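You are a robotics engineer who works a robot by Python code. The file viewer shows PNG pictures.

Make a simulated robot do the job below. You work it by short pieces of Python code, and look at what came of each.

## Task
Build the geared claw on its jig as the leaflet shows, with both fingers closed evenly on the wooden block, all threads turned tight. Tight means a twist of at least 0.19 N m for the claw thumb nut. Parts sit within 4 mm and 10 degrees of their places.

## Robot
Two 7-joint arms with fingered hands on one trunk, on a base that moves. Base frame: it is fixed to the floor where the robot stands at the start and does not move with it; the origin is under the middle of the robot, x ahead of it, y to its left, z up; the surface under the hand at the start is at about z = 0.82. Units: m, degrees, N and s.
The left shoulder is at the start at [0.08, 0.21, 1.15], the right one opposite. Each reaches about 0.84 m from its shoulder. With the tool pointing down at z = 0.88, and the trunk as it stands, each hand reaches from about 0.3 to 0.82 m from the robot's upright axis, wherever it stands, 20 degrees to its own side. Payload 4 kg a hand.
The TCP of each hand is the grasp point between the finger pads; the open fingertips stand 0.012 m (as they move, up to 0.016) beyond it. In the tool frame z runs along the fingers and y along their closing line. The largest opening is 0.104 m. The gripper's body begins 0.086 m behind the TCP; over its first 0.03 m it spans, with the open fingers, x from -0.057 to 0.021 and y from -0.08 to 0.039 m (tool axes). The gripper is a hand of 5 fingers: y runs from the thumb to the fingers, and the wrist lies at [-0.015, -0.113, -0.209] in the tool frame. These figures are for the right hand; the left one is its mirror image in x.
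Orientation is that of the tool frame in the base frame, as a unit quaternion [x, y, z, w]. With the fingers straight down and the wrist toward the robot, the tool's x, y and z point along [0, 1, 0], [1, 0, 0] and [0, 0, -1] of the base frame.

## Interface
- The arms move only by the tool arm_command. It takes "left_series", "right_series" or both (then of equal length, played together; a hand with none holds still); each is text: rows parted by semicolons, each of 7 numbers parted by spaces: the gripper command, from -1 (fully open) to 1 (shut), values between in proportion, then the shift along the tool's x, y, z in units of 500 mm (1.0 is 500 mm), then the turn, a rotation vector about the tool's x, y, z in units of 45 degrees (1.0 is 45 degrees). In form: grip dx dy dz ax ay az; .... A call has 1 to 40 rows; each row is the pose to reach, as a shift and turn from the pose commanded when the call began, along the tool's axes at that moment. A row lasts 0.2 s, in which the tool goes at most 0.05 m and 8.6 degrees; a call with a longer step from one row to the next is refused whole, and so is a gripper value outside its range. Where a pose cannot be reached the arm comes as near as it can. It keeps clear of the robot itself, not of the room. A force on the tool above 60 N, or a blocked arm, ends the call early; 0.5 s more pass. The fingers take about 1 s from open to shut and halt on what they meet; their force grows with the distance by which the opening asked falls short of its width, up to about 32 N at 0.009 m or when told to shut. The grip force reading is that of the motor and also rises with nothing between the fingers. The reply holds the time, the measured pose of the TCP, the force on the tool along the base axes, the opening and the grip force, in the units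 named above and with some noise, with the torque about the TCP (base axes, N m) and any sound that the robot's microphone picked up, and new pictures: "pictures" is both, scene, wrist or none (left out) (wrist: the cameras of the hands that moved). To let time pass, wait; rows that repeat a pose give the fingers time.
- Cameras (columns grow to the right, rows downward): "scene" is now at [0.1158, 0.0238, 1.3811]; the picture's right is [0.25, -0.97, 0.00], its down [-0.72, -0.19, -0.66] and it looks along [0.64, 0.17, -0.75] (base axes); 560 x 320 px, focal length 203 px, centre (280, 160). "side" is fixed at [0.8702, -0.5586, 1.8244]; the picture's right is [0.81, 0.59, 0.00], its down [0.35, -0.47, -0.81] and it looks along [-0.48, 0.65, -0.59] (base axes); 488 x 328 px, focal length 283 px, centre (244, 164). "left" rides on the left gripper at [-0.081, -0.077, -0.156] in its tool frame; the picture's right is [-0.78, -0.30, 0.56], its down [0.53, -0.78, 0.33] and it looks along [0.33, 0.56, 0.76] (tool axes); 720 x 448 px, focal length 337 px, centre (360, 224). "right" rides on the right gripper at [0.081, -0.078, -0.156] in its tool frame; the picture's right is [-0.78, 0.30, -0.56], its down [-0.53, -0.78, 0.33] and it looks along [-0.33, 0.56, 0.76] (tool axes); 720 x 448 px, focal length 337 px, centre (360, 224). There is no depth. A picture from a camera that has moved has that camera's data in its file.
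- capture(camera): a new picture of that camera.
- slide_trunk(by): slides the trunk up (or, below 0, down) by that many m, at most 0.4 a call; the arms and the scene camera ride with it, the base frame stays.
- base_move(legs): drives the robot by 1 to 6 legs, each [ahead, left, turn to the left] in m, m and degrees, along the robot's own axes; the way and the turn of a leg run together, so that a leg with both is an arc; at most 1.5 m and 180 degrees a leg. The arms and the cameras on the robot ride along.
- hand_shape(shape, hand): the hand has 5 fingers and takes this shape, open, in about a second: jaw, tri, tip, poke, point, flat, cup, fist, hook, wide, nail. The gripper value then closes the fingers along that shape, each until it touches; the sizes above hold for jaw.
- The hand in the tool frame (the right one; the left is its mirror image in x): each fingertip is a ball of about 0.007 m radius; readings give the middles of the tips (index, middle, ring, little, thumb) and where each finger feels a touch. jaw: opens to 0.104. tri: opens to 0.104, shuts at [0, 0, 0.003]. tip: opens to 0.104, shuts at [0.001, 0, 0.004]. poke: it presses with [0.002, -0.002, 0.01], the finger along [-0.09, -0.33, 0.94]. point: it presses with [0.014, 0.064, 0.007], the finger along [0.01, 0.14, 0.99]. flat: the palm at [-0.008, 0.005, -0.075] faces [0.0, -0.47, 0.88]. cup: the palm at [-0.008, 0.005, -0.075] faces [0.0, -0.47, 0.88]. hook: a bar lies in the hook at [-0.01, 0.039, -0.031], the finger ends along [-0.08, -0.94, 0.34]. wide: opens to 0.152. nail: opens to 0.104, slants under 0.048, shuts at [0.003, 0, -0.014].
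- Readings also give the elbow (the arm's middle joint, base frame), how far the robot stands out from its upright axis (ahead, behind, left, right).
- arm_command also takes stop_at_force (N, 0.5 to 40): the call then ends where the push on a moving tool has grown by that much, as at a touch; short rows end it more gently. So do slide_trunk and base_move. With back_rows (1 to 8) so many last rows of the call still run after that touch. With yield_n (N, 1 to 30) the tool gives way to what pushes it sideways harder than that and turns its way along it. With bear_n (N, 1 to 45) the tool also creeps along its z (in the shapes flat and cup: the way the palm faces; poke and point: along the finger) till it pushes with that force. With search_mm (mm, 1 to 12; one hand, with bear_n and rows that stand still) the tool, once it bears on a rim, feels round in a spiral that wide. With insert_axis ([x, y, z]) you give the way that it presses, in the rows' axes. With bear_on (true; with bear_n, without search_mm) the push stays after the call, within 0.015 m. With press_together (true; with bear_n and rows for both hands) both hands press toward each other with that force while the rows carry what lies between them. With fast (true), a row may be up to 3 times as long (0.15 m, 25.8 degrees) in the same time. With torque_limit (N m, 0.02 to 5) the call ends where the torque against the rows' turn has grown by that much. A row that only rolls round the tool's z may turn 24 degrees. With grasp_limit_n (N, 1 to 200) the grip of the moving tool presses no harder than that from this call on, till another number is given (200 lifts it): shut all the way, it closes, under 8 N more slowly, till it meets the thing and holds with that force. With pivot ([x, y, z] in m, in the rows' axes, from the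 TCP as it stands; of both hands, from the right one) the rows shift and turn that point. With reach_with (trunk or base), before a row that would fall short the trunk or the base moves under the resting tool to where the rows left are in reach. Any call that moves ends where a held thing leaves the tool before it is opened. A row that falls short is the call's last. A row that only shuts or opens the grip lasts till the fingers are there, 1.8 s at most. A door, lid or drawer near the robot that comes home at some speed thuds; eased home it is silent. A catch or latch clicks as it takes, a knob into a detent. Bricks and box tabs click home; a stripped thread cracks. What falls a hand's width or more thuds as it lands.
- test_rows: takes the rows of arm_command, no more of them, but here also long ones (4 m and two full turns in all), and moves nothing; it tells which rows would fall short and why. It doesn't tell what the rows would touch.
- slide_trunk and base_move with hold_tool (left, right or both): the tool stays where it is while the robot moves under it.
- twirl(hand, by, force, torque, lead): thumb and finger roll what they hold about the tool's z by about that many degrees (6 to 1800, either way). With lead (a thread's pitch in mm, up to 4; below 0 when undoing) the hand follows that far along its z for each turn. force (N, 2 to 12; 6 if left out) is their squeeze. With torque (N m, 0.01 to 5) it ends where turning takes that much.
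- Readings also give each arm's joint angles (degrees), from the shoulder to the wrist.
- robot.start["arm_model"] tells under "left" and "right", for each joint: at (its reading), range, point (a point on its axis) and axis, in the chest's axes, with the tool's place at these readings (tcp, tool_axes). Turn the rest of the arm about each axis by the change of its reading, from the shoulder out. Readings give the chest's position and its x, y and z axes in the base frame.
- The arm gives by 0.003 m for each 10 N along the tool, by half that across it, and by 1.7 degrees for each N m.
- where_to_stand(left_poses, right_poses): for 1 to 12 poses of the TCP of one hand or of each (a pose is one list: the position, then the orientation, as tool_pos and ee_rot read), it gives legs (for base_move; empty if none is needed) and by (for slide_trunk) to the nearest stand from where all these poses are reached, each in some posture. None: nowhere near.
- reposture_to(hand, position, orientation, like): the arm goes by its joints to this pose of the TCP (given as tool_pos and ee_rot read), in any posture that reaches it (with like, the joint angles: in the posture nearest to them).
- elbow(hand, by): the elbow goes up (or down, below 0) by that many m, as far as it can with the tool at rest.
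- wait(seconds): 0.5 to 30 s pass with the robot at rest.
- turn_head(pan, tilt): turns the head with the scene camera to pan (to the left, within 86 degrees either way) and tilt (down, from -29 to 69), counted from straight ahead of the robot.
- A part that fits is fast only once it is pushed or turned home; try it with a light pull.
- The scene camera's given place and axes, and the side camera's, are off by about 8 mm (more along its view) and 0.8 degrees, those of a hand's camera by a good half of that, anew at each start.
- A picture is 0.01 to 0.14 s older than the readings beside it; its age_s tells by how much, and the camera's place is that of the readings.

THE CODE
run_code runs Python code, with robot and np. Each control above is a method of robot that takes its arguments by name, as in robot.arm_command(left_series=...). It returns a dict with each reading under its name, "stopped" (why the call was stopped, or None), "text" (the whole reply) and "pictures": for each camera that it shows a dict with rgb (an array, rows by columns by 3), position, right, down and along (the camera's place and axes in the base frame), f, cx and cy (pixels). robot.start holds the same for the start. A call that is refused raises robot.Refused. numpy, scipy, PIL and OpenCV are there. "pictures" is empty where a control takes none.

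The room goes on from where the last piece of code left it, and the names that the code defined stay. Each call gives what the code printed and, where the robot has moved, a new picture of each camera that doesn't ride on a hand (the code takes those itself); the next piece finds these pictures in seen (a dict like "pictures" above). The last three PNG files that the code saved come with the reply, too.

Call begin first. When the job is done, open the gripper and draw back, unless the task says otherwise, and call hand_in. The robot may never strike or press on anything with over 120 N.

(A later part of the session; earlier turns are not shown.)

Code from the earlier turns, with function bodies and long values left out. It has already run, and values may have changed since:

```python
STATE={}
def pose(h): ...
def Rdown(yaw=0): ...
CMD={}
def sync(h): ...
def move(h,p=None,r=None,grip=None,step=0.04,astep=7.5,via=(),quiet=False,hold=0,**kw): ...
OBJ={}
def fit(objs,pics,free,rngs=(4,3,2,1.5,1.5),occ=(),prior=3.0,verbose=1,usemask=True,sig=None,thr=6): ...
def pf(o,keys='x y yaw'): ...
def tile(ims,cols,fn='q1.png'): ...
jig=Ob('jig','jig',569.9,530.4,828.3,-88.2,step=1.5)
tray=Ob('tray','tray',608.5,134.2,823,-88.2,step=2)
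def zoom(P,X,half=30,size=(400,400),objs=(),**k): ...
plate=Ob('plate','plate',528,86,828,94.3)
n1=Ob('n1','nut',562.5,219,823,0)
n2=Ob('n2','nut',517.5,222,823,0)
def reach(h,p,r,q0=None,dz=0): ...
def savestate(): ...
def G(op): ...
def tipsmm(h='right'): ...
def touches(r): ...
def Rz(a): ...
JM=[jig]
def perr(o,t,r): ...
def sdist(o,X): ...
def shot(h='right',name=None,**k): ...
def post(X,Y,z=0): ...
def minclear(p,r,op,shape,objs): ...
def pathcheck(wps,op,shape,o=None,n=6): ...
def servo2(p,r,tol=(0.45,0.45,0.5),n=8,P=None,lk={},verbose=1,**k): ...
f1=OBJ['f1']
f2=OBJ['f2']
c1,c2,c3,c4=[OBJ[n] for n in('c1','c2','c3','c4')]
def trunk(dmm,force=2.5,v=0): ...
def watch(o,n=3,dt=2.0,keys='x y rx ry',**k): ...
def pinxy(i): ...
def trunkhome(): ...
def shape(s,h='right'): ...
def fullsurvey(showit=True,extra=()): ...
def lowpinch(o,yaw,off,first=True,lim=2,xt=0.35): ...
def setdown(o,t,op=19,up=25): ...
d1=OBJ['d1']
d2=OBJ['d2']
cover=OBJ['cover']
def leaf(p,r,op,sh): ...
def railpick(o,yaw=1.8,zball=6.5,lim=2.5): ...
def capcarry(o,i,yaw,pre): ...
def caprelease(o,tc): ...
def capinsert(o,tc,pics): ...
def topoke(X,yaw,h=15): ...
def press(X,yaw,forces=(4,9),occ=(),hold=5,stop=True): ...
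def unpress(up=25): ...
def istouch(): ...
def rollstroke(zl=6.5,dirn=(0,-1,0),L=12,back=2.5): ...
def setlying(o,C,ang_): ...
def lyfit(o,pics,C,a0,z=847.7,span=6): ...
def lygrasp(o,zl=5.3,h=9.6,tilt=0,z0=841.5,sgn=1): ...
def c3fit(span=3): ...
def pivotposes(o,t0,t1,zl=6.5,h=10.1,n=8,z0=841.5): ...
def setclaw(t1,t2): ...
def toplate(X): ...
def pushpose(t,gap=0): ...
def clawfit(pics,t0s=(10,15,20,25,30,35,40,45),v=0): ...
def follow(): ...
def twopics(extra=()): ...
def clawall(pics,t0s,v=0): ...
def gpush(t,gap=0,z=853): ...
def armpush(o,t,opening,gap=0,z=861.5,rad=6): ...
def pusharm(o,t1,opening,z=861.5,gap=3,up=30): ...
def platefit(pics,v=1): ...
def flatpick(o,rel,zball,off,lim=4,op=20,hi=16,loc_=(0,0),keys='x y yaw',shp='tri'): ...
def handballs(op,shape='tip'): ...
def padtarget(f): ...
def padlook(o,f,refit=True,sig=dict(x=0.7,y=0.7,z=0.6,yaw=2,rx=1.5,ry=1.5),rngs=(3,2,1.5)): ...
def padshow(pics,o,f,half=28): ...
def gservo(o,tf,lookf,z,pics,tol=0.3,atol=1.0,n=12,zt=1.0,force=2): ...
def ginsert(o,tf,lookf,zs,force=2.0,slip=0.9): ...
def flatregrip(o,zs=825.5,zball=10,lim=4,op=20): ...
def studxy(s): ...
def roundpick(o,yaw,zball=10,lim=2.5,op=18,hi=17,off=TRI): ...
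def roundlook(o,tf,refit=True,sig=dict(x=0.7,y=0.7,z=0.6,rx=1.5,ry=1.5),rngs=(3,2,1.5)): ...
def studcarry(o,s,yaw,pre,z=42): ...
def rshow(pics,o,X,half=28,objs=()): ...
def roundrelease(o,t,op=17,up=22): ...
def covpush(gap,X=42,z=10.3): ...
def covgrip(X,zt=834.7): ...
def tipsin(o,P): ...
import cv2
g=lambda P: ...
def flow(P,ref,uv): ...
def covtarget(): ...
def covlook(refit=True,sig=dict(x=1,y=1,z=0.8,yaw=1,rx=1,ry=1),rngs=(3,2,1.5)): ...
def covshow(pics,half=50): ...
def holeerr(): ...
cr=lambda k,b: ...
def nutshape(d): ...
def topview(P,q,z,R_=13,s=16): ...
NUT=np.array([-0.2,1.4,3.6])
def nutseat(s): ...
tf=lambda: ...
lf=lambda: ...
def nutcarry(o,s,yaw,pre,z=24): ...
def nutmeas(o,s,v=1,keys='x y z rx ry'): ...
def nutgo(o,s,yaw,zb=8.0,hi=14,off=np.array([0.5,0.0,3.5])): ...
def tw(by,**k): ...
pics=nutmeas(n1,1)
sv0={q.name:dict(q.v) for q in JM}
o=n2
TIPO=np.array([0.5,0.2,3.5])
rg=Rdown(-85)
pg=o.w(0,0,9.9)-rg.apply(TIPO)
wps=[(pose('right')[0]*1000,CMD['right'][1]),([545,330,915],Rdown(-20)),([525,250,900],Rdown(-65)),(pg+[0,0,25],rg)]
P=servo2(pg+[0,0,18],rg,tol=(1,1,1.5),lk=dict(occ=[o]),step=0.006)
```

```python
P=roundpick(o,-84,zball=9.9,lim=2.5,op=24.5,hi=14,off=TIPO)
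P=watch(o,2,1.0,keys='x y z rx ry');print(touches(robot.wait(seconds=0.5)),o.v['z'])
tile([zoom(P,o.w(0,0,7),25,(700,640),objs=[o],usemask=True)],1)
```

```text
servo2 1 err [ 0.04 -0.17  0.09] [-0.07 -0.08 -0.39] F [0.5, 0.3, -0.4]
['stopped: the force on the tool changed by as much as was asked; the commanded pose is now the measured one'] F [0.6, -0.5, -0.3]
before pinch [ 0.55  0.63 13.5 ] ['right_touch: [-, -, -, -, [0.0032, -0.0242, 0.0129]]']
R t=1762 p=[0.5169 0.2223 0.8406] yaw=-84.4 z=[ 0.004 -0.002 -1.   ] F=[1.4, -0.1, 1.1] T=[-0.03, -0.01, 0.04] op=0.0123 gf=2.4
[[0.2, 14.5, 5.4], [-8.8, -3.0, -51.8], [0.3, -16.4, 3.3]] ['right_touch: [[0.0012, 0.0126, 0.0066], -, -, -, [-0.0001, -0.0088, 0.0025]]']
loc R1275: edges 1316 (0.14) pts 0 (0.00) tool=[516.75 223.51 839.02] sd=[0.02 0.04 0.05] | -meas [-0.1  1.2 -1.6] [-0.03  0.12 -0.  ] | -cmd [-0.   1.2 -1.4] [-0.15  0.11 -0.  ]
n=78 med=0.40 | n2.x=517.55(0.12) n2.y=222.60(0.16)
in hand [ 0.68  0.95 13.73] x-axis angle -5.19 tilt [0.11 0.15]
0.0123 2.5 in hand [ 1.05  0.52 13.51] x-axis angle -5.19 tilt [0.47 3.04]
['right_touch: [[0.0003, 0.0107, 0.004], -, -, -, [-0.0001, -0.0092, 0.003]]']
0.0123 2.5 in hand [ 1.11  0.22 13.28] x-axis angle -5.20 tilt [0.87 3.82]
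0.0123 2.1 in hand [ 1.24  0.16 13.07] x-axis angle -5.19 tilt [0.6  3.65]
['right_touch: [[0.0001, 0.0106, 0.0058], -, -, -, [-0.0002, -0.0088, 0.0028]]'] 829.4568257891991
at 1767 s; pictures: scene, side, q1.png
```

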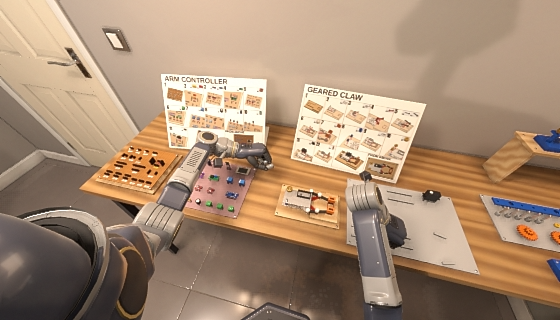

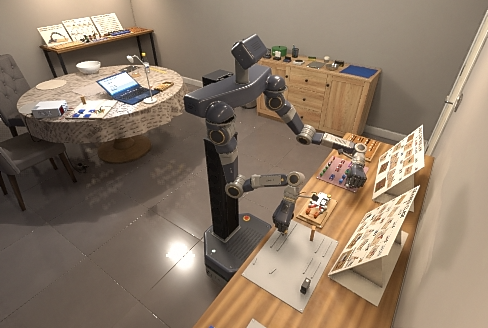

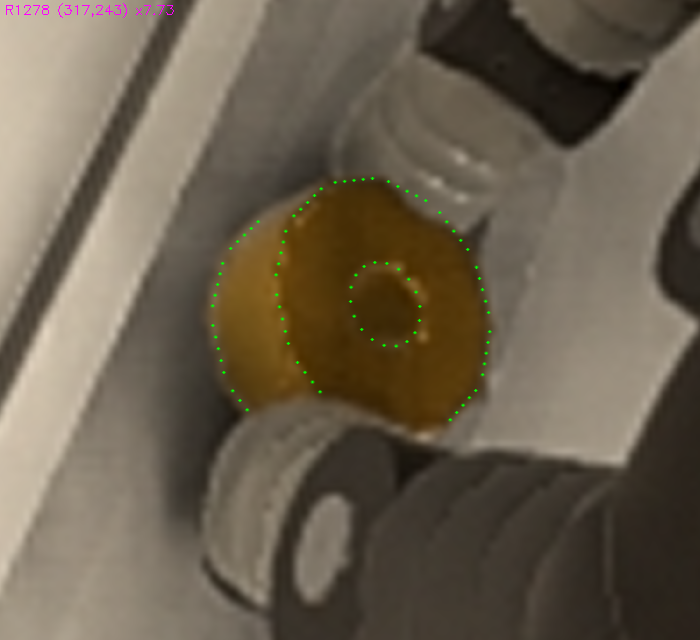

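```python
o.held=(np.array([0.8,0.6,13.6]),o.held[1])
trunk(6,None);sync('right')
p0=CMD['right'][0]
r=move('right',p0+[0.048,-0.012,0.0005],step=0.008,hold=1,quiet=True);print(touches(r))
P=watch(o,1,0.5,keys='x y rx ry');print(o.v)
trunk(825.3-o.v['z'],None,1)
r=move('right',grip=G(27),hold=2,quiet=True);print(trunkhome());sync('right')
move('right',CMD['right'][0]+[-0.005,-0.02,0.02],step=0.008,hold=0,quiet=True)
r=shape('tri');r=move('right',grip=G(25),hold=2,quiet=True);print(tipsmm())
o.v.update(z=825.25,rx=0,ry=0)
rg=Rdown(-79);pg=o.w(0,0,9.8)-rg.apply(NUT)
move('right',(pg+[0,0,24])/1000,rg,step=0.01,hold=1,quiet=True)
P=shot(occ=[o],verbose=0);fit([o],[P],pf(o,'x y yaw'),thr=3,rngs=(4,3,2,1.5),sig=dict(yaw=4))
tile([zoom(P,o.w(0,0,7),25,(700,640),objs=[o],usemask=True),cv2.resize(topview(P,o,11.8),(640,640))],2)
```

```text
['right_touch: [[-0.0005, 0.01, 0.0052], -, -, -, [-0.0003, -0.0089, 0.003]]']
0.0123 2.3 in hand [ 1.11  0.59 13.6 ] x-axis angle -5.20 tilt [0.93 1.55]
{'x': 566.1070925613798, 'y': 210.52053683501825, 'z': np.float64(835.0323002198705), 'yaw': np.float64(10.789251131793883), 'rx': 1.382802194513811, 'ry': 0.9426363948244153}
[] F [0.4, -0.2, 0.9]
14.000000000000012
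[[7.7, 19.4, 3.3], [-8.7, 19.6, 4.0], [0.2, -21.1, 2.4]]
n=99 med=0.24 | n2.x=566.10(0.12) n2.y=210.64(0.11) n2.yaw=11.05(2.69)
at 1779 s; pictures: scene, side, q1.png
```

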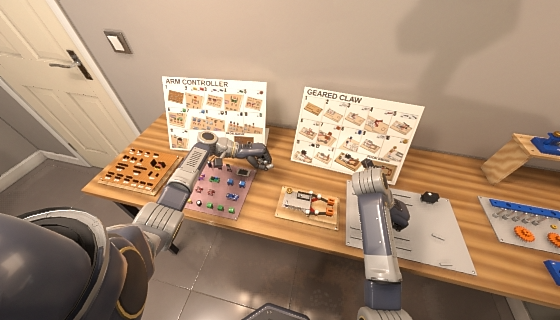

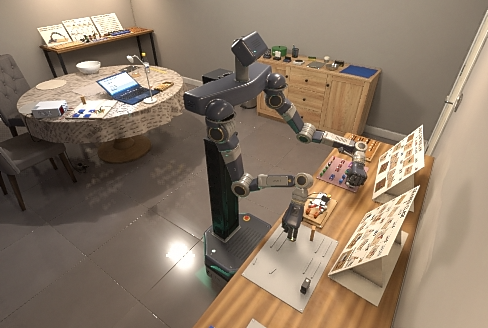

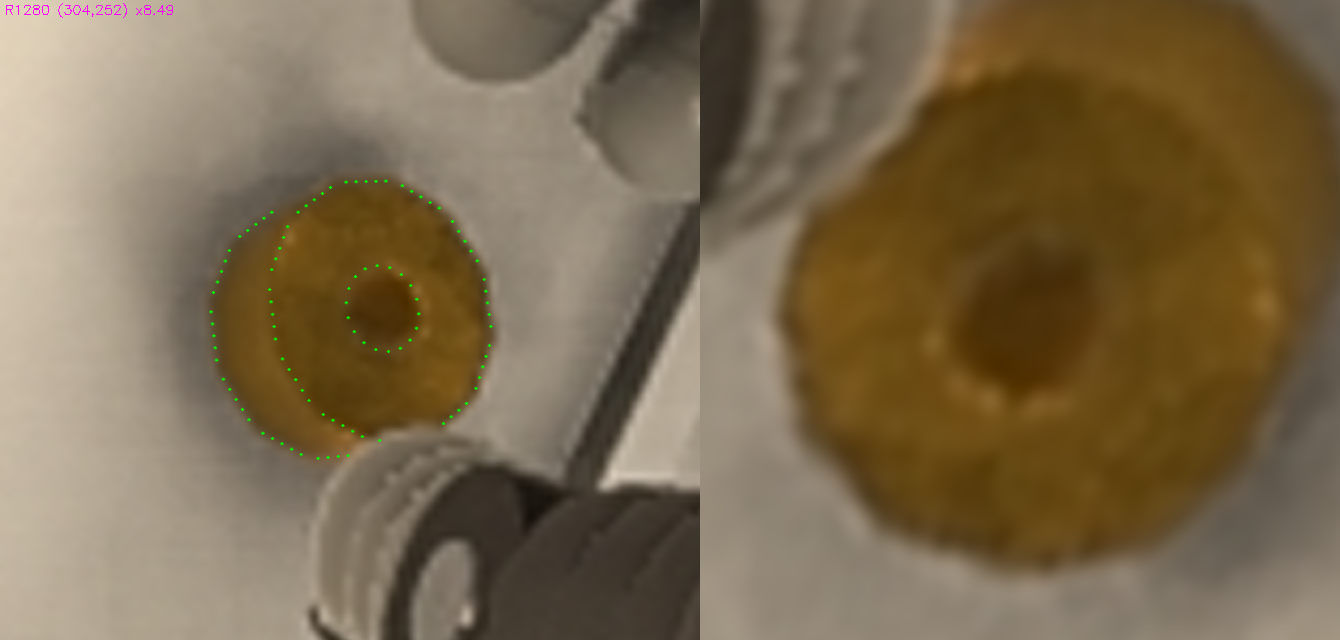

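```python
P=roundpick(o,-79,zball=9.9,lim=4,op=25,hi=15,off=NUT)
for yw in (-10,0,10,20):
    rg=Rdown(yw);pk=nutseat(-1)+[0,0,3.7]-rg.apply([-0.6,1.9,13.3]);print(yw,minclear(pk,rg,25,'tri',JM),minclear(pk,rg,25,'tri',[n1]))
w=robot.wait(seconds=0.5)
if len(touches(w))and touches(w)[0].count('[')==4:
    o.held=(np.array([-0.6,1.9,o.held[0][2]]),o.held[1])
    print(trunkhome());sync('right')
    tf=lambda:(nutseat(-1),Rz(o.v['yaw']));lf=lambda:roundlook(o,tf)
    nutcarry(o,-1,3,[([545,225,890],Rdown(-35)),([540,275,898],Rdown(0))])
    pics=roundlook(o,tf,rngs=(4,3,2,1.5));platefit(pics);pics=lf()
    pics=gservo(o,tf,lf,18,pics,tol=1.0,atol=1.3,n=2)
    pics=gservo(o,tf,lf,15,pics,zt=1.2,atol=1.3,n=12,tol=0.35)
    rshow(pics,o,nutseat(-1)+[0,0,14],30,objs=[cover])
```

```text
servo2 2 err [ 0.06  0.08 -0.07] [-0.22  0.1   0.26] F [-0.2, -0.6, -0.2]
[] F [-0.2, -0.4, 0.1]
before pinch [-0.32  0.82 13.24] ['right_touch: [-, -, -, -, [0.0046, -0.025, 0.0115]]']
R t=1784 p=[0.5656 0.2128 0.8386] yaw=-78.7 z=[-0.002 -0.004 -1.   ] F=[0.3, 0.2, 0.1] T=[0.0, 0.0, 0.0] op=0.0141 gf=3.4
[[9.7, 12.8, 4.4], [-9.2, 13.4, 4.3], [-0.6, -16.1, 3.0]] ['right_touch: [[0.0042, 0.0084, 0.0041], [-0.005, 0.0091, 0.0037], -, -, [0.0001, -0.0099, 0.0037]]']
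loc R1285: edges 1406 (0.12) pts 0 (0.00) tool=[566.03 211.98 838.16] sd=[0.02 0.04 0.05] | -meas [ 0.4 -0.8 -0.4] [ 0.01  0.02 -0.01] | -cmd [ 1.   1.6 -1.5] [-0.42  0.19  0.01]
n=76 med=0.24 | n2.x=565.99(0.12) n2.y=211.26(0.16)
in hand [-0.14  0.65 12.91] x-axis angle 0.19 tilt [-0.16  0.2 ]
0.0132 3.9 in hand [ 0.56  0.33 12.63] x-axis angle 0.20 tilt [-0.55  0.88]
['right_touch: [[0.0063, 0.0083, 0.0039], [-0.0051, 0.0092, 0.0044], -, -, [-0.0002, -0.0096, 0.003]]']
-10 (np.float64(3.9), 'cover:inail') (np.float64(4.4), 'n1:index')
0 (np.float64(3.8), 'cover:inail') (np.float64(6.2), 'n1:index')
10 (np.float64(3.8), 'cover:inail') (np.float64(4.8), 'n1:middle')
20 (np.float64(3.8), 'cover:inail') (np.float64(4.3), 'n1:middle')
11.00000000000001
[566. 210. 878.] -79 hand (np.float64(15.2), 'tray:inail') part (np.float64(15.6), 'tray')
[545 225 890] -35 hand (np.float64(37.8), 'tray:mnail') part (np.float64(39.7), 'tray')
[540 275 898] 0 hand (np.float64(40.3), 'block:index') part (np.float64(46.3), 'tray')
[548 335 905] 3 hand (np.float64(32.2), 'd2:inail') part (np.float64(35.1), 'd2')
[537. 465. 908.] 3 hand (np.float64(24.9), 'd2:inail') part (np.float64(24.6), 'd2')
[547. 525. 896.] 3 hand (np.float64(17.7), 'plate:inail') part (np.float64(12.6), 'plate')
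0.0132 0.0132 0.0132 0.0132 0.0132 0.0132 err [-0.96  1.4  26.06] [-0.9 -0.1  0. ] held [ 0.05  0.74 13.05] F [0.1, -0.3, 0.3] fit (181, 0.28)
n=421 med=0.24 | plate.x=570.55(0.05) plate.y=530.94(0.05) plate.yaw=-88.25(0.16)
err [-1.05  1.49 26.15] [-1.2  0.1  0. ] held [ 0.1   0.64 12.95] F [0.1, -0.3, 0.3] fit (182, 0.29)
err [-1.91  0.95 18.08] [-0.  -1.1  0. ] held [ 0.02  0.2  13.1 ] F [0.2, 0.5, 0.3] fit (181, 0.3)
err [-0.6  -0.19 18.65] [ 0.1 -0.9  0. ] held [ 0.09  0.23 13.07] F [0.1, 0.1, -0.2] fit (185, 0.29)
err [-0.26 -0.38 14.45] [ 0.9 -0.2  0. ] held [-0.09  0.23 13.02] F [-0.4, -0.4, -1.0] fit (182, 0.29)
err [-0.   -0.66 13.91] [ 0.6  1.1 -0. ] held [-0.08  0.3  12.66] F [-0.6, 0.5, -0.2] fit (191, 0.3)
err [-0.41 -0.75 15.59] [0.3 0.7 0. ] held [-0.07  0.28 12.67] F [-1.0, 0.1, -0.7] fit (189, 0.31)
err [ 0.26  0.26 15.06] [ 0.1  1.  -0. ] held [-0.12  0.23 12.73] F [-0.5, -0.8, -0.4] fit (183, 0.27)
at 1804 s; pictures: scene, side, q1.png
```

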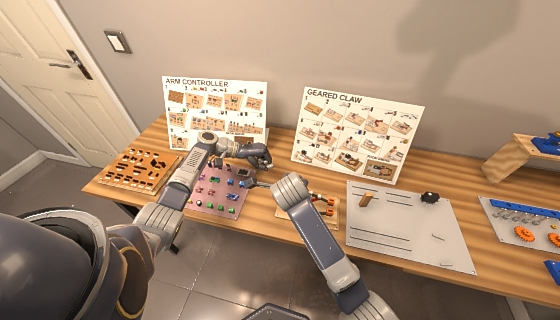

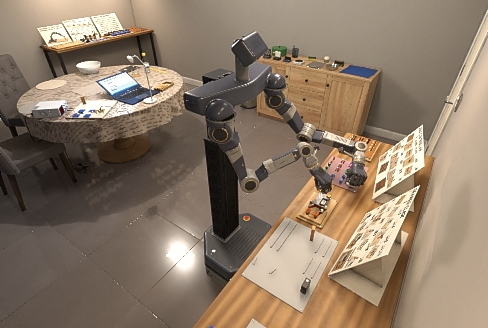

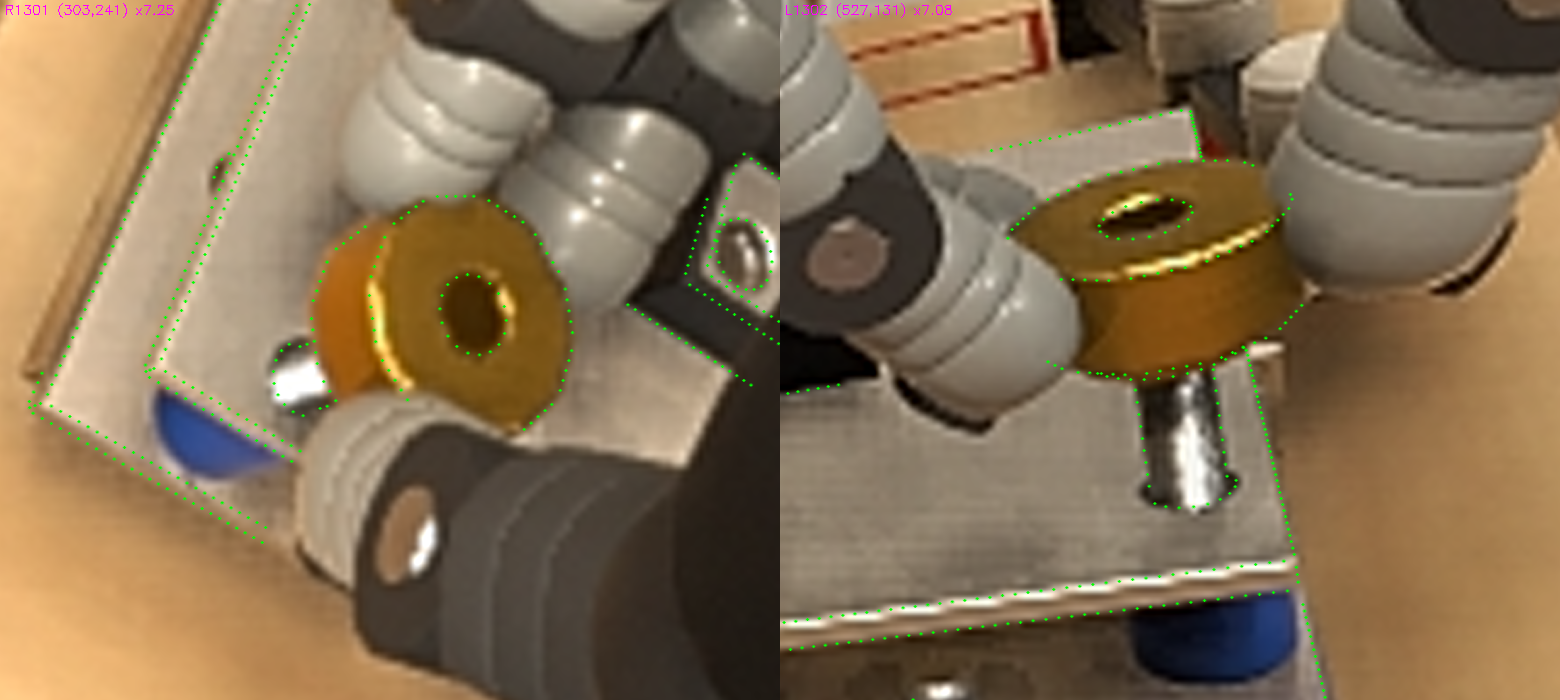

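```python
pics,ok=ginsert(o,tf,lf,(12,9.5,7,5,3.9),slip=0.9)
rshow(pics,o,nutseat(-1)+[0,0,10],30,objs=[cover])
e,a=perr(o,*tf())
if e[2]<5.5:
    r=move('right',grip=G(25),hold=2,quiet=True);print(touches(r));print(trunkhome());sync('right')
    move('right',CMD['right'][0]+[0,0,0.022],step=0.006,hold=1,quiet=True)
    JM.append(n2)
    r=shape('tip');print(tipsmm())
    r=move('right',grip=G(27),hold=2,quiet=True);print(tipsmm())
    pics=nutmeas(n2,-1)
    tile([zoom(Q,nutseat(-1)+[0,0,8],25,(780,700),objs=[o,cover],occ=JM,usemask=True) for Q in pics],2,'q2.png')
```

```text
[] F [-0.7, -0.3, -0.3]
err [ 0.41  0.02 12.16] [0.  1.3 0. ] held [-0.03  0.12 12.55] F [-0.7, -0.3, -0.3] fit (186, 0.29)
[] F [-0.2, 0.5, -0.4]
err [ 0.19 -0.2   9.61] [ 0.6  0.7 -0. ] held [-0.15  0.25 12.87] F [-0.2, 0.5, -0.4] fit (183, 0.28)
[] F [-0.3, 0.0, -0.5]
err [ 0.45 -0.13  7.02] [0.7 0.1 0. ] held [-0.16  0.24 12.9 ] F [-0.3, 0.0, -0.5] fit (178, 0.25)
[] F [-0.7, -0.3, -0.8]
err [ 0.18 -0.12  4.25] [ 0.6 -0.2 -0. ] held [-0.1   0.3  12.82] F [-0.7, -0.3, -0.8] fit (179, 0.31)
[]
10.000000000000009
[[0.5, 57.4, 2.1], [-8.6, -4.3, -42.6], [0.4, -58.3, 1.9]]
[[1.4, 20.6, 4.4], [-8.5, -2.3, -46.3], [0.1, -20.8, 3.3]]
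nut gap 3.55 xy [0.18 0.13] tilt -1.8 -1.2 fit 221 0.27 | cover z 856.33 rx 0.40 ry 0.36 yaw -88.39 plate yaw -88.24
at 1814 s; pictures: scene, side, q1.png, q2.png
```

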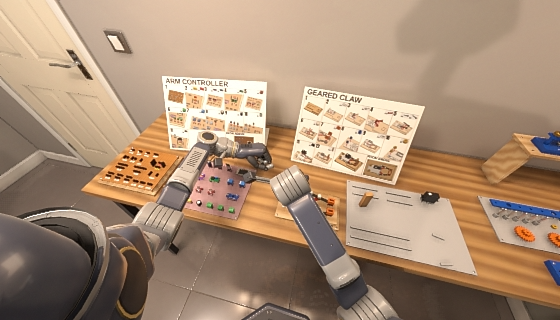

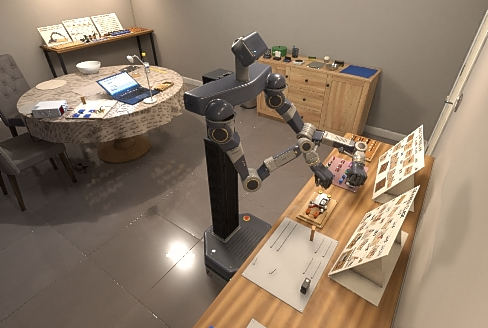

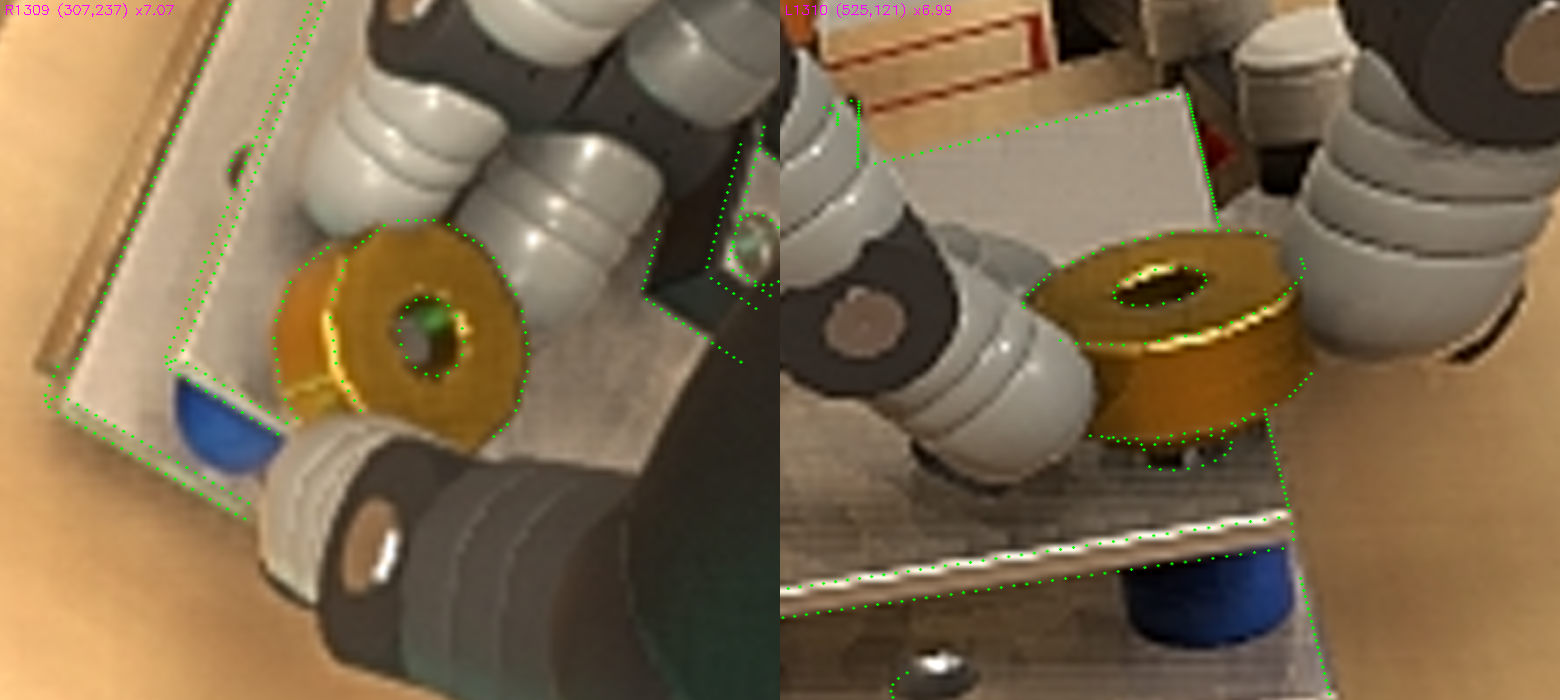

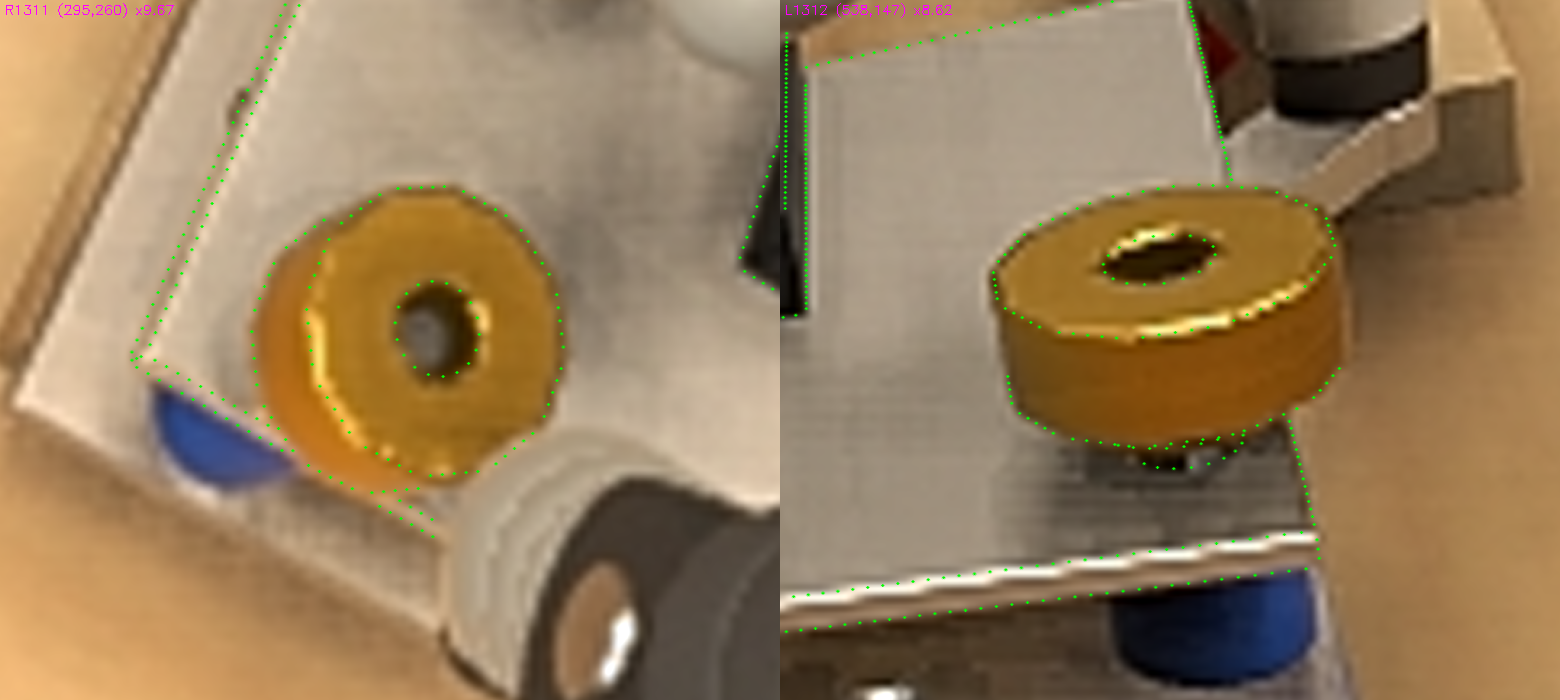

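```python
move('right',CMD['right'][0],Rdown(18),step=0.01,hold=0,quiet=True)
P=nutgo(n2,-1,18,zb=8.0)
r=tw(360,force=4,lead=1.0)
pics=nutmeas(n2,-1)
if 'stopped' not in r['text']:
    r=tw(480,force=4,lead=0.8)
    pics=nutmeas(n2,-1)
rshow(pics,o,nutseat(-1)+[0,0,8],25,objs=[cover])
```

```text
clear (np.float64(2.0), 'cover:inail')
servo2 2 err [ 0.06 -0.41  0.12] [-0.17 -0.33 -0.24] F [-0.9, 0.2, 0.4]
[] F [1.0, 0.0, -0.4]
at [ 0.1  -0.57  0.66] []
['clock: 1842.3', 'right_tool_pos: [0.5488, 0.5236, 0.874]', 'right_ee_rot: [0.59, 0.808, 0.0, 0.003]', 'right_force: [0.4, 0.0, 0.1]', 'right_mean force: [-0.01, -0.26, 0.18]', 'right_ft_torque: [-0.01, 0.01, 0.0]', 'right_opening: 0.0226', 'right_grasp_force: 0.1', 'right_fingertips: [[0.0073, 0.0185, 0.0042], [-0.0093, -0.0022, -0.0459], [-0.0248, -0.007, -0.0537], [-0.0356, -0.0072, -0.0601], [-0.0075, -0.0198, 0.0028]]', 'fingers rolled: 360.0', 'strokes: 10']
nut gap 2.18 xy [ 0.03 -0.02] tilt -0.3 0.9 fit 213 0.26 | cover z 856.27 rx 0.35 ry 0.33 yaw -88.58 plate yaw -88.41
['clock: 1868.7', 'right_tool_pos: [0.5489, 0.524, 0.8733]', 'right_ee_rot: [0.59, 0.808, 0.0, 0.003]', 'right_force: [-0.8, -0.1, 0.3]', 'right_mean force: [-0.04, -0.48, 0.27]', 'right_ft_torque: [0.02, 0.02, 0.03]', 'right_opening: 0.0211', 'right_grasp_force: 0.0', 'right_fingertips: [[0.0067, 0.0183, 0.0042], [-0.0093, -0.0032, -0.0465], [-0.0249, -0.0059, -0.0555], [-0.0358, -0.0061, -0.0624], [-0.0078, -0.0184, 0.0033]]', 'fingers rolled: 482.0', 'strokes: 12']
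nut gap 0.42 xy [-0.06  0.91] tilt -0.1 0.8 fit 209 0.34 | cover z 856.33 rx 0.40 ry 0.26 yaw -89.70 plate yaw -89.54
at 1869 s; pictures: scene, side, q1.png
```

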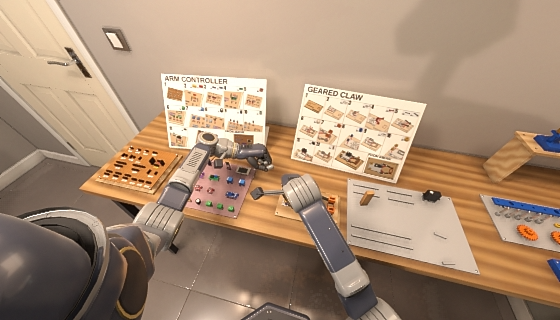

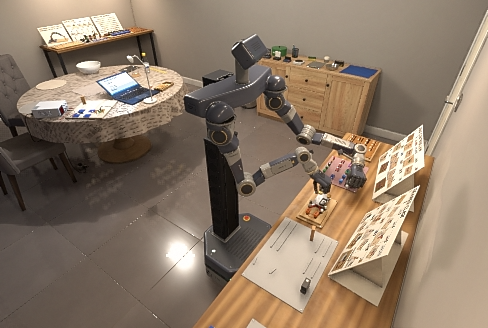

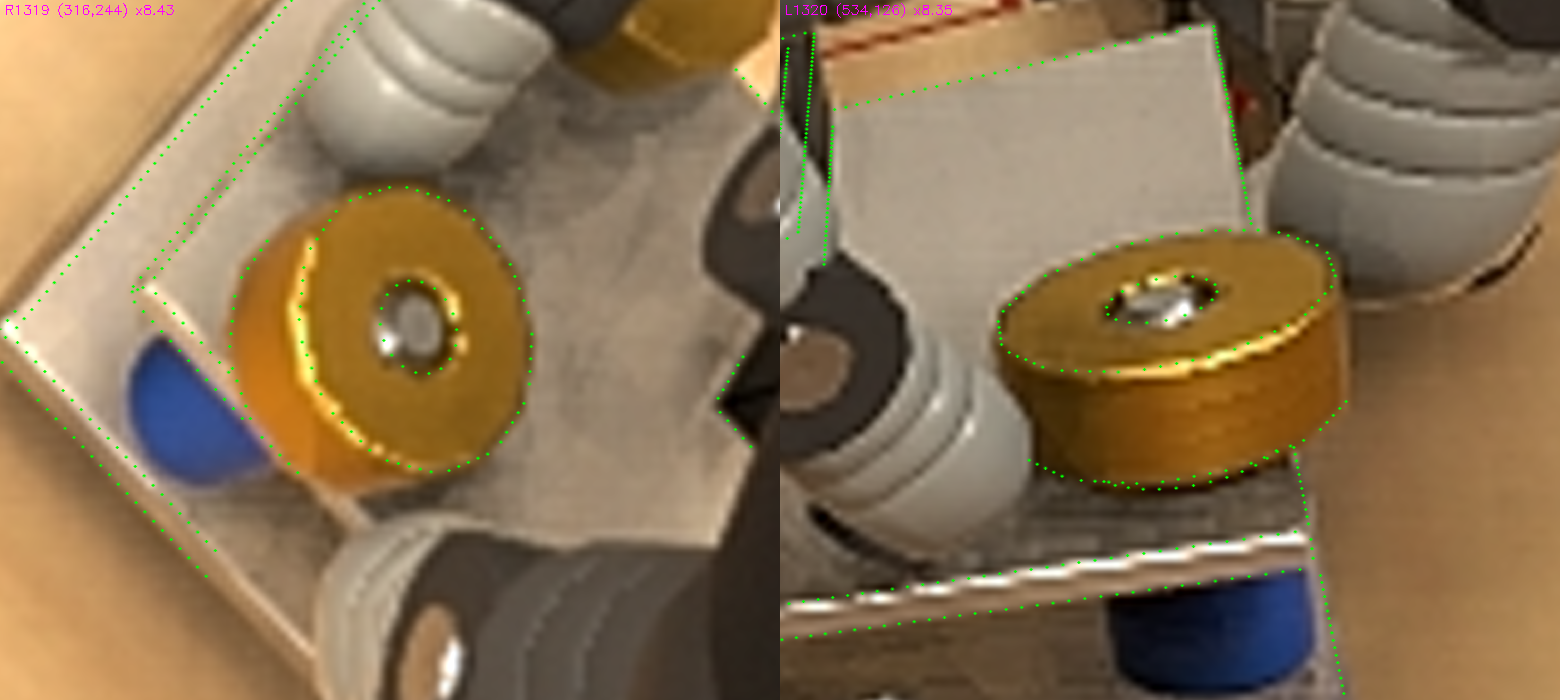

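```python
r=tw(240,force=4,lead=0.3)
pics=nutmeas(n2,-1)
rshow(pics,o,nutseat(-1)+[0,0,8],25,objs=[cover])
```

```text
['clock: 1881.5', 'right_tool_pos: [0.5489, 0.524, 0.8729]', 'right_ee_rot: [0.59, 0.808, 0.0, 0.003]', 'right_force: [0.6, -1.0, 0.7]', 'right_mean force: [-0.07, -0.54, 0.17]', 'right_ft_torque: [0.02, 0.0, 0.0]', 'right_opening: 0.0238', 'right_grasp_force: 0.1', 'right_fingertips: [[0.0004, 0.0198, 0.0045], [-0.008, -0.0024, -0.0467], [-0.0257, -0.007, -0.0556], [-0.0358, -0.0068, -0.0608], [0.0009, -0.0199, 0.0032]]', 'fingers rolled: 201.0', 'strokes: 5', 'stopped: it turns too hard, or the strokes slip, at about 0.12 N m']
nut gap 0.13 xy [-0.12  0.94] tilt -0.3 1.3 fit 217 0.31 | cover z 856.23 rx 0.37 ry 0.20 yaw -90.20 plate yaw -89.77
at 1882 s; pictures: scene, side, q1.png
```

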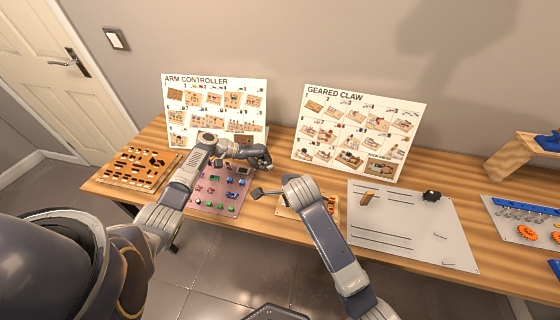

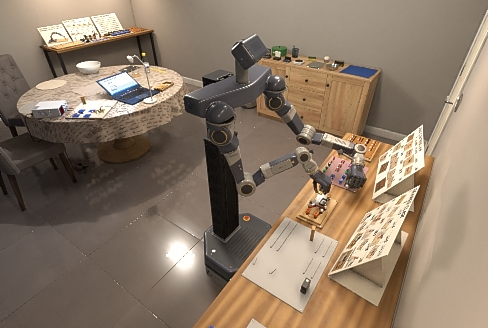

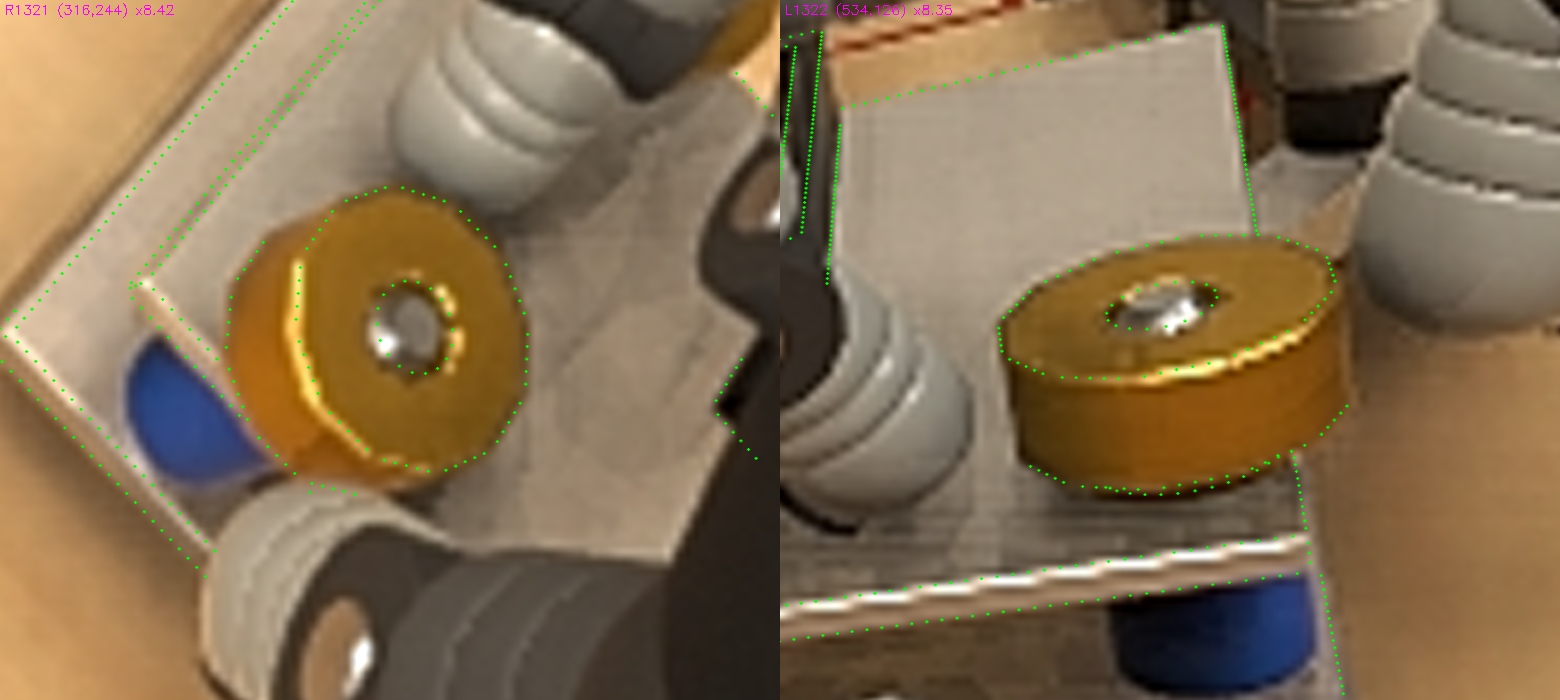

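```python
print(trunkhome());sync('right')
move('right',CMD['right'][0]+[0,0,0.022],step=0.006,hold=0,quiet=True)
r=shape('tri');r=move('right',grip=G(25),hold=2,quiet=True);print(tipsmm())
pics=nutmeas(n2,-1);fit([n1],pics,pf(n1,'x y z'),occ=[q for q in JM if q is not n1],thr=3,rngs=(3,2,1.5))
for o,s in((n2,-1),(n1,1)):
    for yw in (70,55,40,25,10,-5,-20):
        rg=Rdown(yw);pg=o.w(0,0,9.9)-rg.apply(NUT);oth=[q for q in JM if q is not o]
        print(o.name,yw,minclear(pg,rg,24,'tri',[q for q in oth if q is not cover]),minclear(pg+[0,0,2],rg,24,'tri',[cover]),minclear(pg,rg,24,'tri',[cover])[0],reach('right',pg/1000,rg))
```

```text
14.000000000000012
[[9.1, 19.1, 4.2], [-9.0, 20.1, 4.7], [-0.2, -19.9, 3.6]]
nut gap 0.02 xy [0.1 0.4] tilt -2.0 -1.0 fit 207 0.27 | cover z 856.15 rx 0.33 ry 0.25 yaw -90.23 plate yaw -89.97
n=158 med=0.28 | n1.x=592.45(0.12) n1.y=525.18(0.21) n1.z=859.25(0.16)
n2 70 (np.float64(10.2), 'plate:thumb') (np.float64(2.8), 'cover:mnail') 0.8 45
n2 55 (np.float64(10.2), 'plate:middle') (np.float64(2.4), 'cover:mnail') 0.4 42
n2 40 (np.float64(5.5), 'n1:middle') (np.float64(2.5), 'cover:mnail') 0.5 41
n2 25 (np.float64(2.0), 'n1:middle') (np.float64(2.4), 'cover:inail') 0.5 39
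n2 10 (np.float64(2.1), 'n1:middle') (np.float64(2.4), 'cover:inail') 0.4 36
n2 -5 (np.float64(3.0), 'n1:index') (np.float64(2.5), 'cover:inail') 0.5 31
n2 -20 (np.float64(1.7), 'n1:index') (np.float64(2.5), 'cover:inail') 0.5 28
n1 70 (np.float64(10.2), 'plate:middle') (np.float64(0.8), 'cover:tnail') 0.8 47
n1 55 (np.float64(9.9), 'plate:middle') (np.float64(2.9), 'cover:tnail') 0.9 46
n1 40 (np.float64(9.6), 'plate:middle') (np.float64(2.9), 'cover:tnail') 0.9 44
n1 25 (np.float64(6.4), 'n2:thumb') (np.float64(2.8), 'cover:tnail') 0.8 42
n1 10 (np.float64(2.9), 'n2:thumb') (np.float64(2.8), 'cover:tnail') 0.8 39
n1 -5 (np.float64(2.9), 'n2:thumb') (np.float64(2.8), 'cover:tnail') 0.8 36
n1 -20 (np.float64(5.4), 'n2:thumb') (np.float64(2.7), 'cover:tnail') 0.7 34
at 1887 s; pictures: scene, side
```

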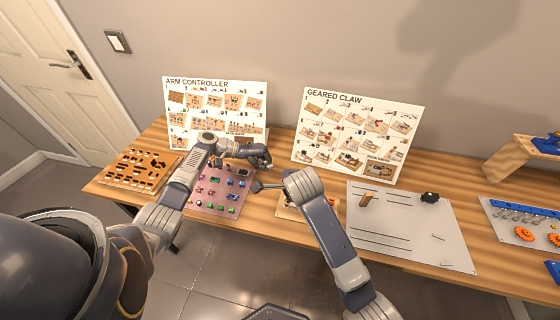

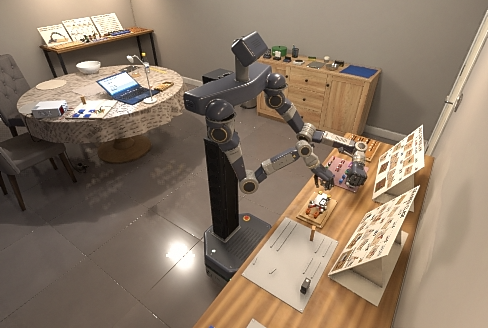

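```python
def nutyaw(o,pics):
    sv=dict(o.v);R_=[]
    for y0 in np.arange(0,30,2.5):
        o.v.update(sv);o.v.update(yaw=y0,rx=0,ry=0);res=fit([o],pics,pf(o,'x y z'),thr=3,rngs=(1.5,1.5),verbose=0,occ=[q for q in JM if q is not o]);R_.append(float(res[1]))
    R_=np.array(R_);c=np.sum(-R_*np.exp(1j*np.radians(np.arange(0,30,2.5)*12)));y=np.degrees(np.angle(c))/12%30
    o.v.update(sv);o.v.update(yaw=y,rx=0,ry=0);print('flats at %.1f'%y,np.round(R_,2));return y
def tq(n=4):
    T=[];F=[]
    for i in range(n):
        w=robot.wait(seconds=0.5);T.append(w['right_ft_torque']);F.append(w['right_force'])
    STATE.update({k_:v_ for k_,v_ in w.items() if k_.startswith(('left','right'))})
    return np.mean(T,0),np.mean(F,0),w
def nuttri(o,s,yaw,zb=9.9):
    rg=Rdown(yaw);X=o.w(0,0,zb);pg=X-rg.apply(NUT)
    lk=dict(occ=[q for q in JM if q not in(jig,plate)],marks=[jig,tray,plate])
    move('right',(pg+[0,0,22])/1000,rg,step=0.012,hold=1,quiet=True,grip=G(24.5))
    P=servo2(pg+[0,0,14],rg,tol=(0.4,0.4,1.5),lk=lk,step=0.004,n=10)
    r=trunk(pg[2]-P['vp'][2]*1000,2.5,1);P=shot(verbose=0,**lk);print('at',np.round(P['vp']*1000-pg,2),touches(robot.wait(seconds=0.5)))
    return P
o=n2;y=nutyaw(o,pics);yaw0=y+30*round((62-y)/30)
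P=nuttri(o,-1,yaw0)
T0,F0,w=tq(8);print(yaw0,'zero',np.round(T0,3),np.round(F0,2))
tile([zoom(P,o.w(0,0,7),25,(700,640),objs=[o],usemask=True)],1)
```

```text
flats at 2.9 [0.31 0.29 0.29 0.3  0.32 0.33 0.36 0.35 0.35 0.34 0.32 0.31]
servo2 9 err [ 0.17 -0.21 -0.14] [-0.19  0.13 -0.19] F [-0.4, 0.0, -0.1]
[] F [-0.7, 0.3, 0.0]
at [-0.34  0.24  0.23] []
62.90183277043148 zero [-0.002  0.001  0.012] [0.08 0.3  0.  ]
at 1902 s; pictures: scene, side, q1.png
```

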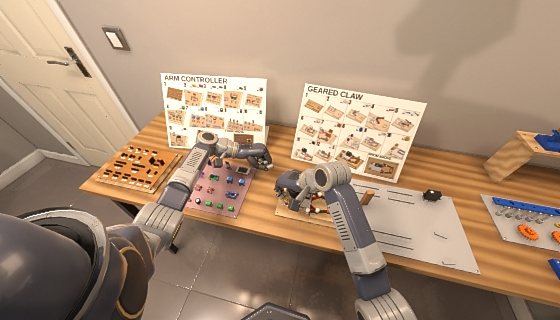

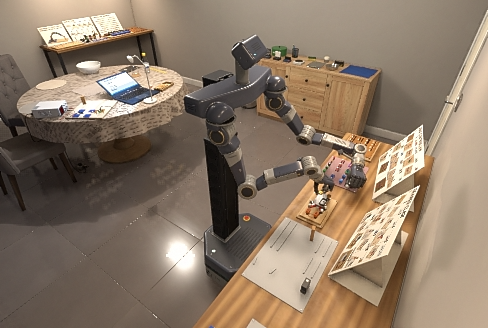

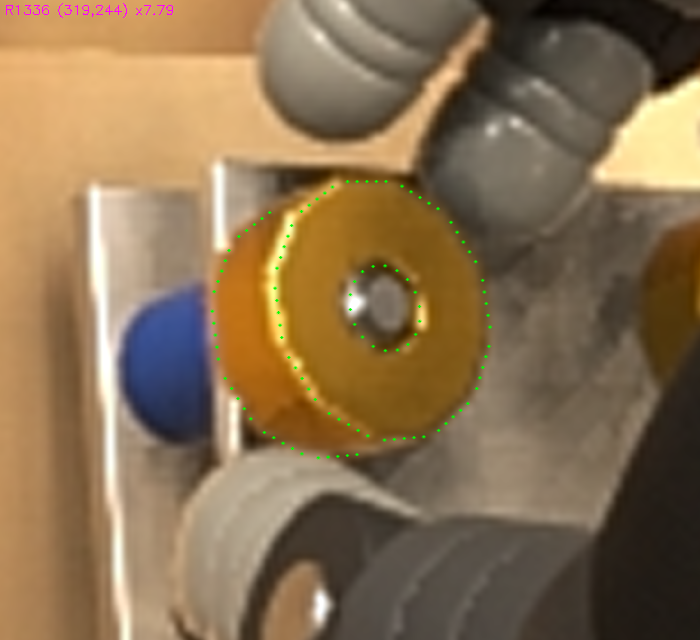

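```python
def turnstep(deg,piv=np.array([-0.2,1.0,0])):
    p,r=CMD['right'];c=p+r.apply(piv/1000);r2=Rz(-deg)*r
    return move('right',c-r2.apply(piv/1000),r2,hold=0,quiet=True)
def tighten(o,goal=0.27,nmax=14,step=2.0,T0=0.0):
    hist=[];tot=0
    for i in range(nmax):
        st=step if not hist or hist[-1]<goal-0.06 else step*0.6
        r=turnstep(st);tot+=st;T,F,w=tq(3);hist.append(T[2]-T0)
        print('%.1f'%tot,'Tz %.3f'%(T[2]-T0),'Txy',np.round(T[:2],2),'F',np.round(F,1),'gf',w['right_grasp_force'],tipsmm(),touches(r)[1:],touches(w)[1:],r.get('stopped'))
        if 'heard' in r['text']+w['text'] or abs(hist[-1])>=goal or np.linalg.norm(F)>14: break
    return hist
r=move('right',grip=1,hold=3,grasp_limit_n=20);print(touches(r),tipsmm())
T,F,w=tq(3);print(np.round(T,3),np.round(F,1))
hist=tighten(n2,T0=0.005)
pics=twopics()
rshow(pics,o,nutseat(-1)+[0,0,8],30,objs=[cover])
```

```text
R t=1904 p=[0.5461 0.5237 0.8725] yaw=62.7 z=[-0.001 -0.004 -1.   ] F=[-0.1, 0.2, -0.7] T=[0.0, -0.02, -0.03] op=0.0137 gf=14.0
['right_touch: [[0.0065, 0.0082, 0.0043], [-0.0071, 0.0087, 0.0039], -, -, [-0.0004, -0.0101, 0.0016]]'] [[8.8, 11.4, 3.5], [-9.1, 12.6, 4.7], [1.3, -13.9, 1.5]]
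[ 0.017  0.01  -0.013] [-1.   0.   0.4]
2.0 Tz -0.018 Txy [ 0.   -0.04] F [-0.9  0.1 -0. ] gf 13.9 [[8.8, 11.4, 3.5], [-8.4, 13.3, 4.1], [0.2, -15.7, 3.0]] [] [] None
4.0 Tz 0.002 Txy [0. 0.] F [-1.3  1.2  1.3] gf 14.0 [[8.0, 11.8, 4.7], [-7.9, 13.6, 4.3], [0.2, -15.7, 3.0]] [] [] None
6.0 Tz 0.052 Txy [ 0.02 -0.02] F [-1.4  0.9  0.5] gf 13.8 [[8.8, 12.5, 3.9], [-8.2, 13.9, 4.6], [0.2, -13.4, 2.4]] [] [] None
8.0 Tz 0.058 Txy [ 0.01 -0.  ] F [-2.1  0.1  0.1] gf 18.2 [[8.7, 11.6, 4.1], [-8.3, 13.0, 4.5], [1.0, -14.6, 3.4]] [] [] None
10.0 Tz 0.035 Txy [ 0.01 -0.01] F [-1.3  0.8  0.2] gf 20.1 [[9.3, 12.1, 3.0], [-9.8, 13.5, 2.5], [0.8, -13.7, 1.9]] [] [] None
12.0 Tz 0.045 Txy [ 0.01 -0.02] F [-1.4  1.3  0.1] gf 20.1 [[8.2, 12.7, 3.9], [-8.1, 12.6, 3.8], [0.8, -13.7, 1.9]] [] [] None
14.0 Tz 0.015 Txy [-0.01 -0.03] F [ 0.1  0.4 -0. ] gf 19.4 [[9.1, 11.6, 3.5], [-9.0, 13.4, 2.8], [1.0, -14.6, 1.8]] [] [] None
16.0 Tz 0.032 Txy [-0.    0.02] F [-0.7  0.1  0.1] gf 20.3 [[9.1, 11.6, 3.5], [-9.0, 13.4, 2.8], [0.7, -13.4, 2.0]] [] [] None
18.0 Tz 0.072 Txy [ 0.01 -0.  ] F [-0.7  0.8 -0.4] gf 19.7 [[9.1, 12.4, 3.3], [-9.0, 13.4, 2.8], [0.7, -12.4, 1.4]] [] [] None
20.0 Tz 0.092 Txy [ 0.03 -0.02] F [-0.8  1.  -0.2] gf 20.4 [[9.1, 12.4, 3.3], [-9.7, 12.0, 2.4], [1.0, -13.9, 2.2]] [] [] None
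22.0 Tz 0.108 Txy [ 0.04 -0.01] F [ 0.3  2.2 -0.4] gf 20.3 [[7.6, 11.4, 4.8], [-9.7, 12.0, 2.4], [0.4, -12.5, 2.1]] [] [] None
24.0 Tz 0.125 Txy [ 0.03 -0.01] F [-0.4  2.3  0.1] gf 20.3 [[7.6, 11.4, 4.8], [-10.9, 11.6, 2.6], [0.4, -12.5, 2.1]] [] [] None
26.0 Tz 0.098 Txy [ 0.05 -0.01] F [-1.7  3.2  0.6] gf 20.0 [[8.4, 11.5, 2.9], [-10.9, 11.6, 2.6], [-1.3, -13.0, 2.5]] [] [] None
28.0 Tz 0.118 Txy [0.03 0.  ] F [-2.5  3.1 -0.1] gf 19.9 [[7.3, 12.3, 3.0], [-10.9, 11.6, 2.6], [-1.5, -12.8, 2.4]] [] [] None
at 1935 s; pictures: scene, side, q1.png
```

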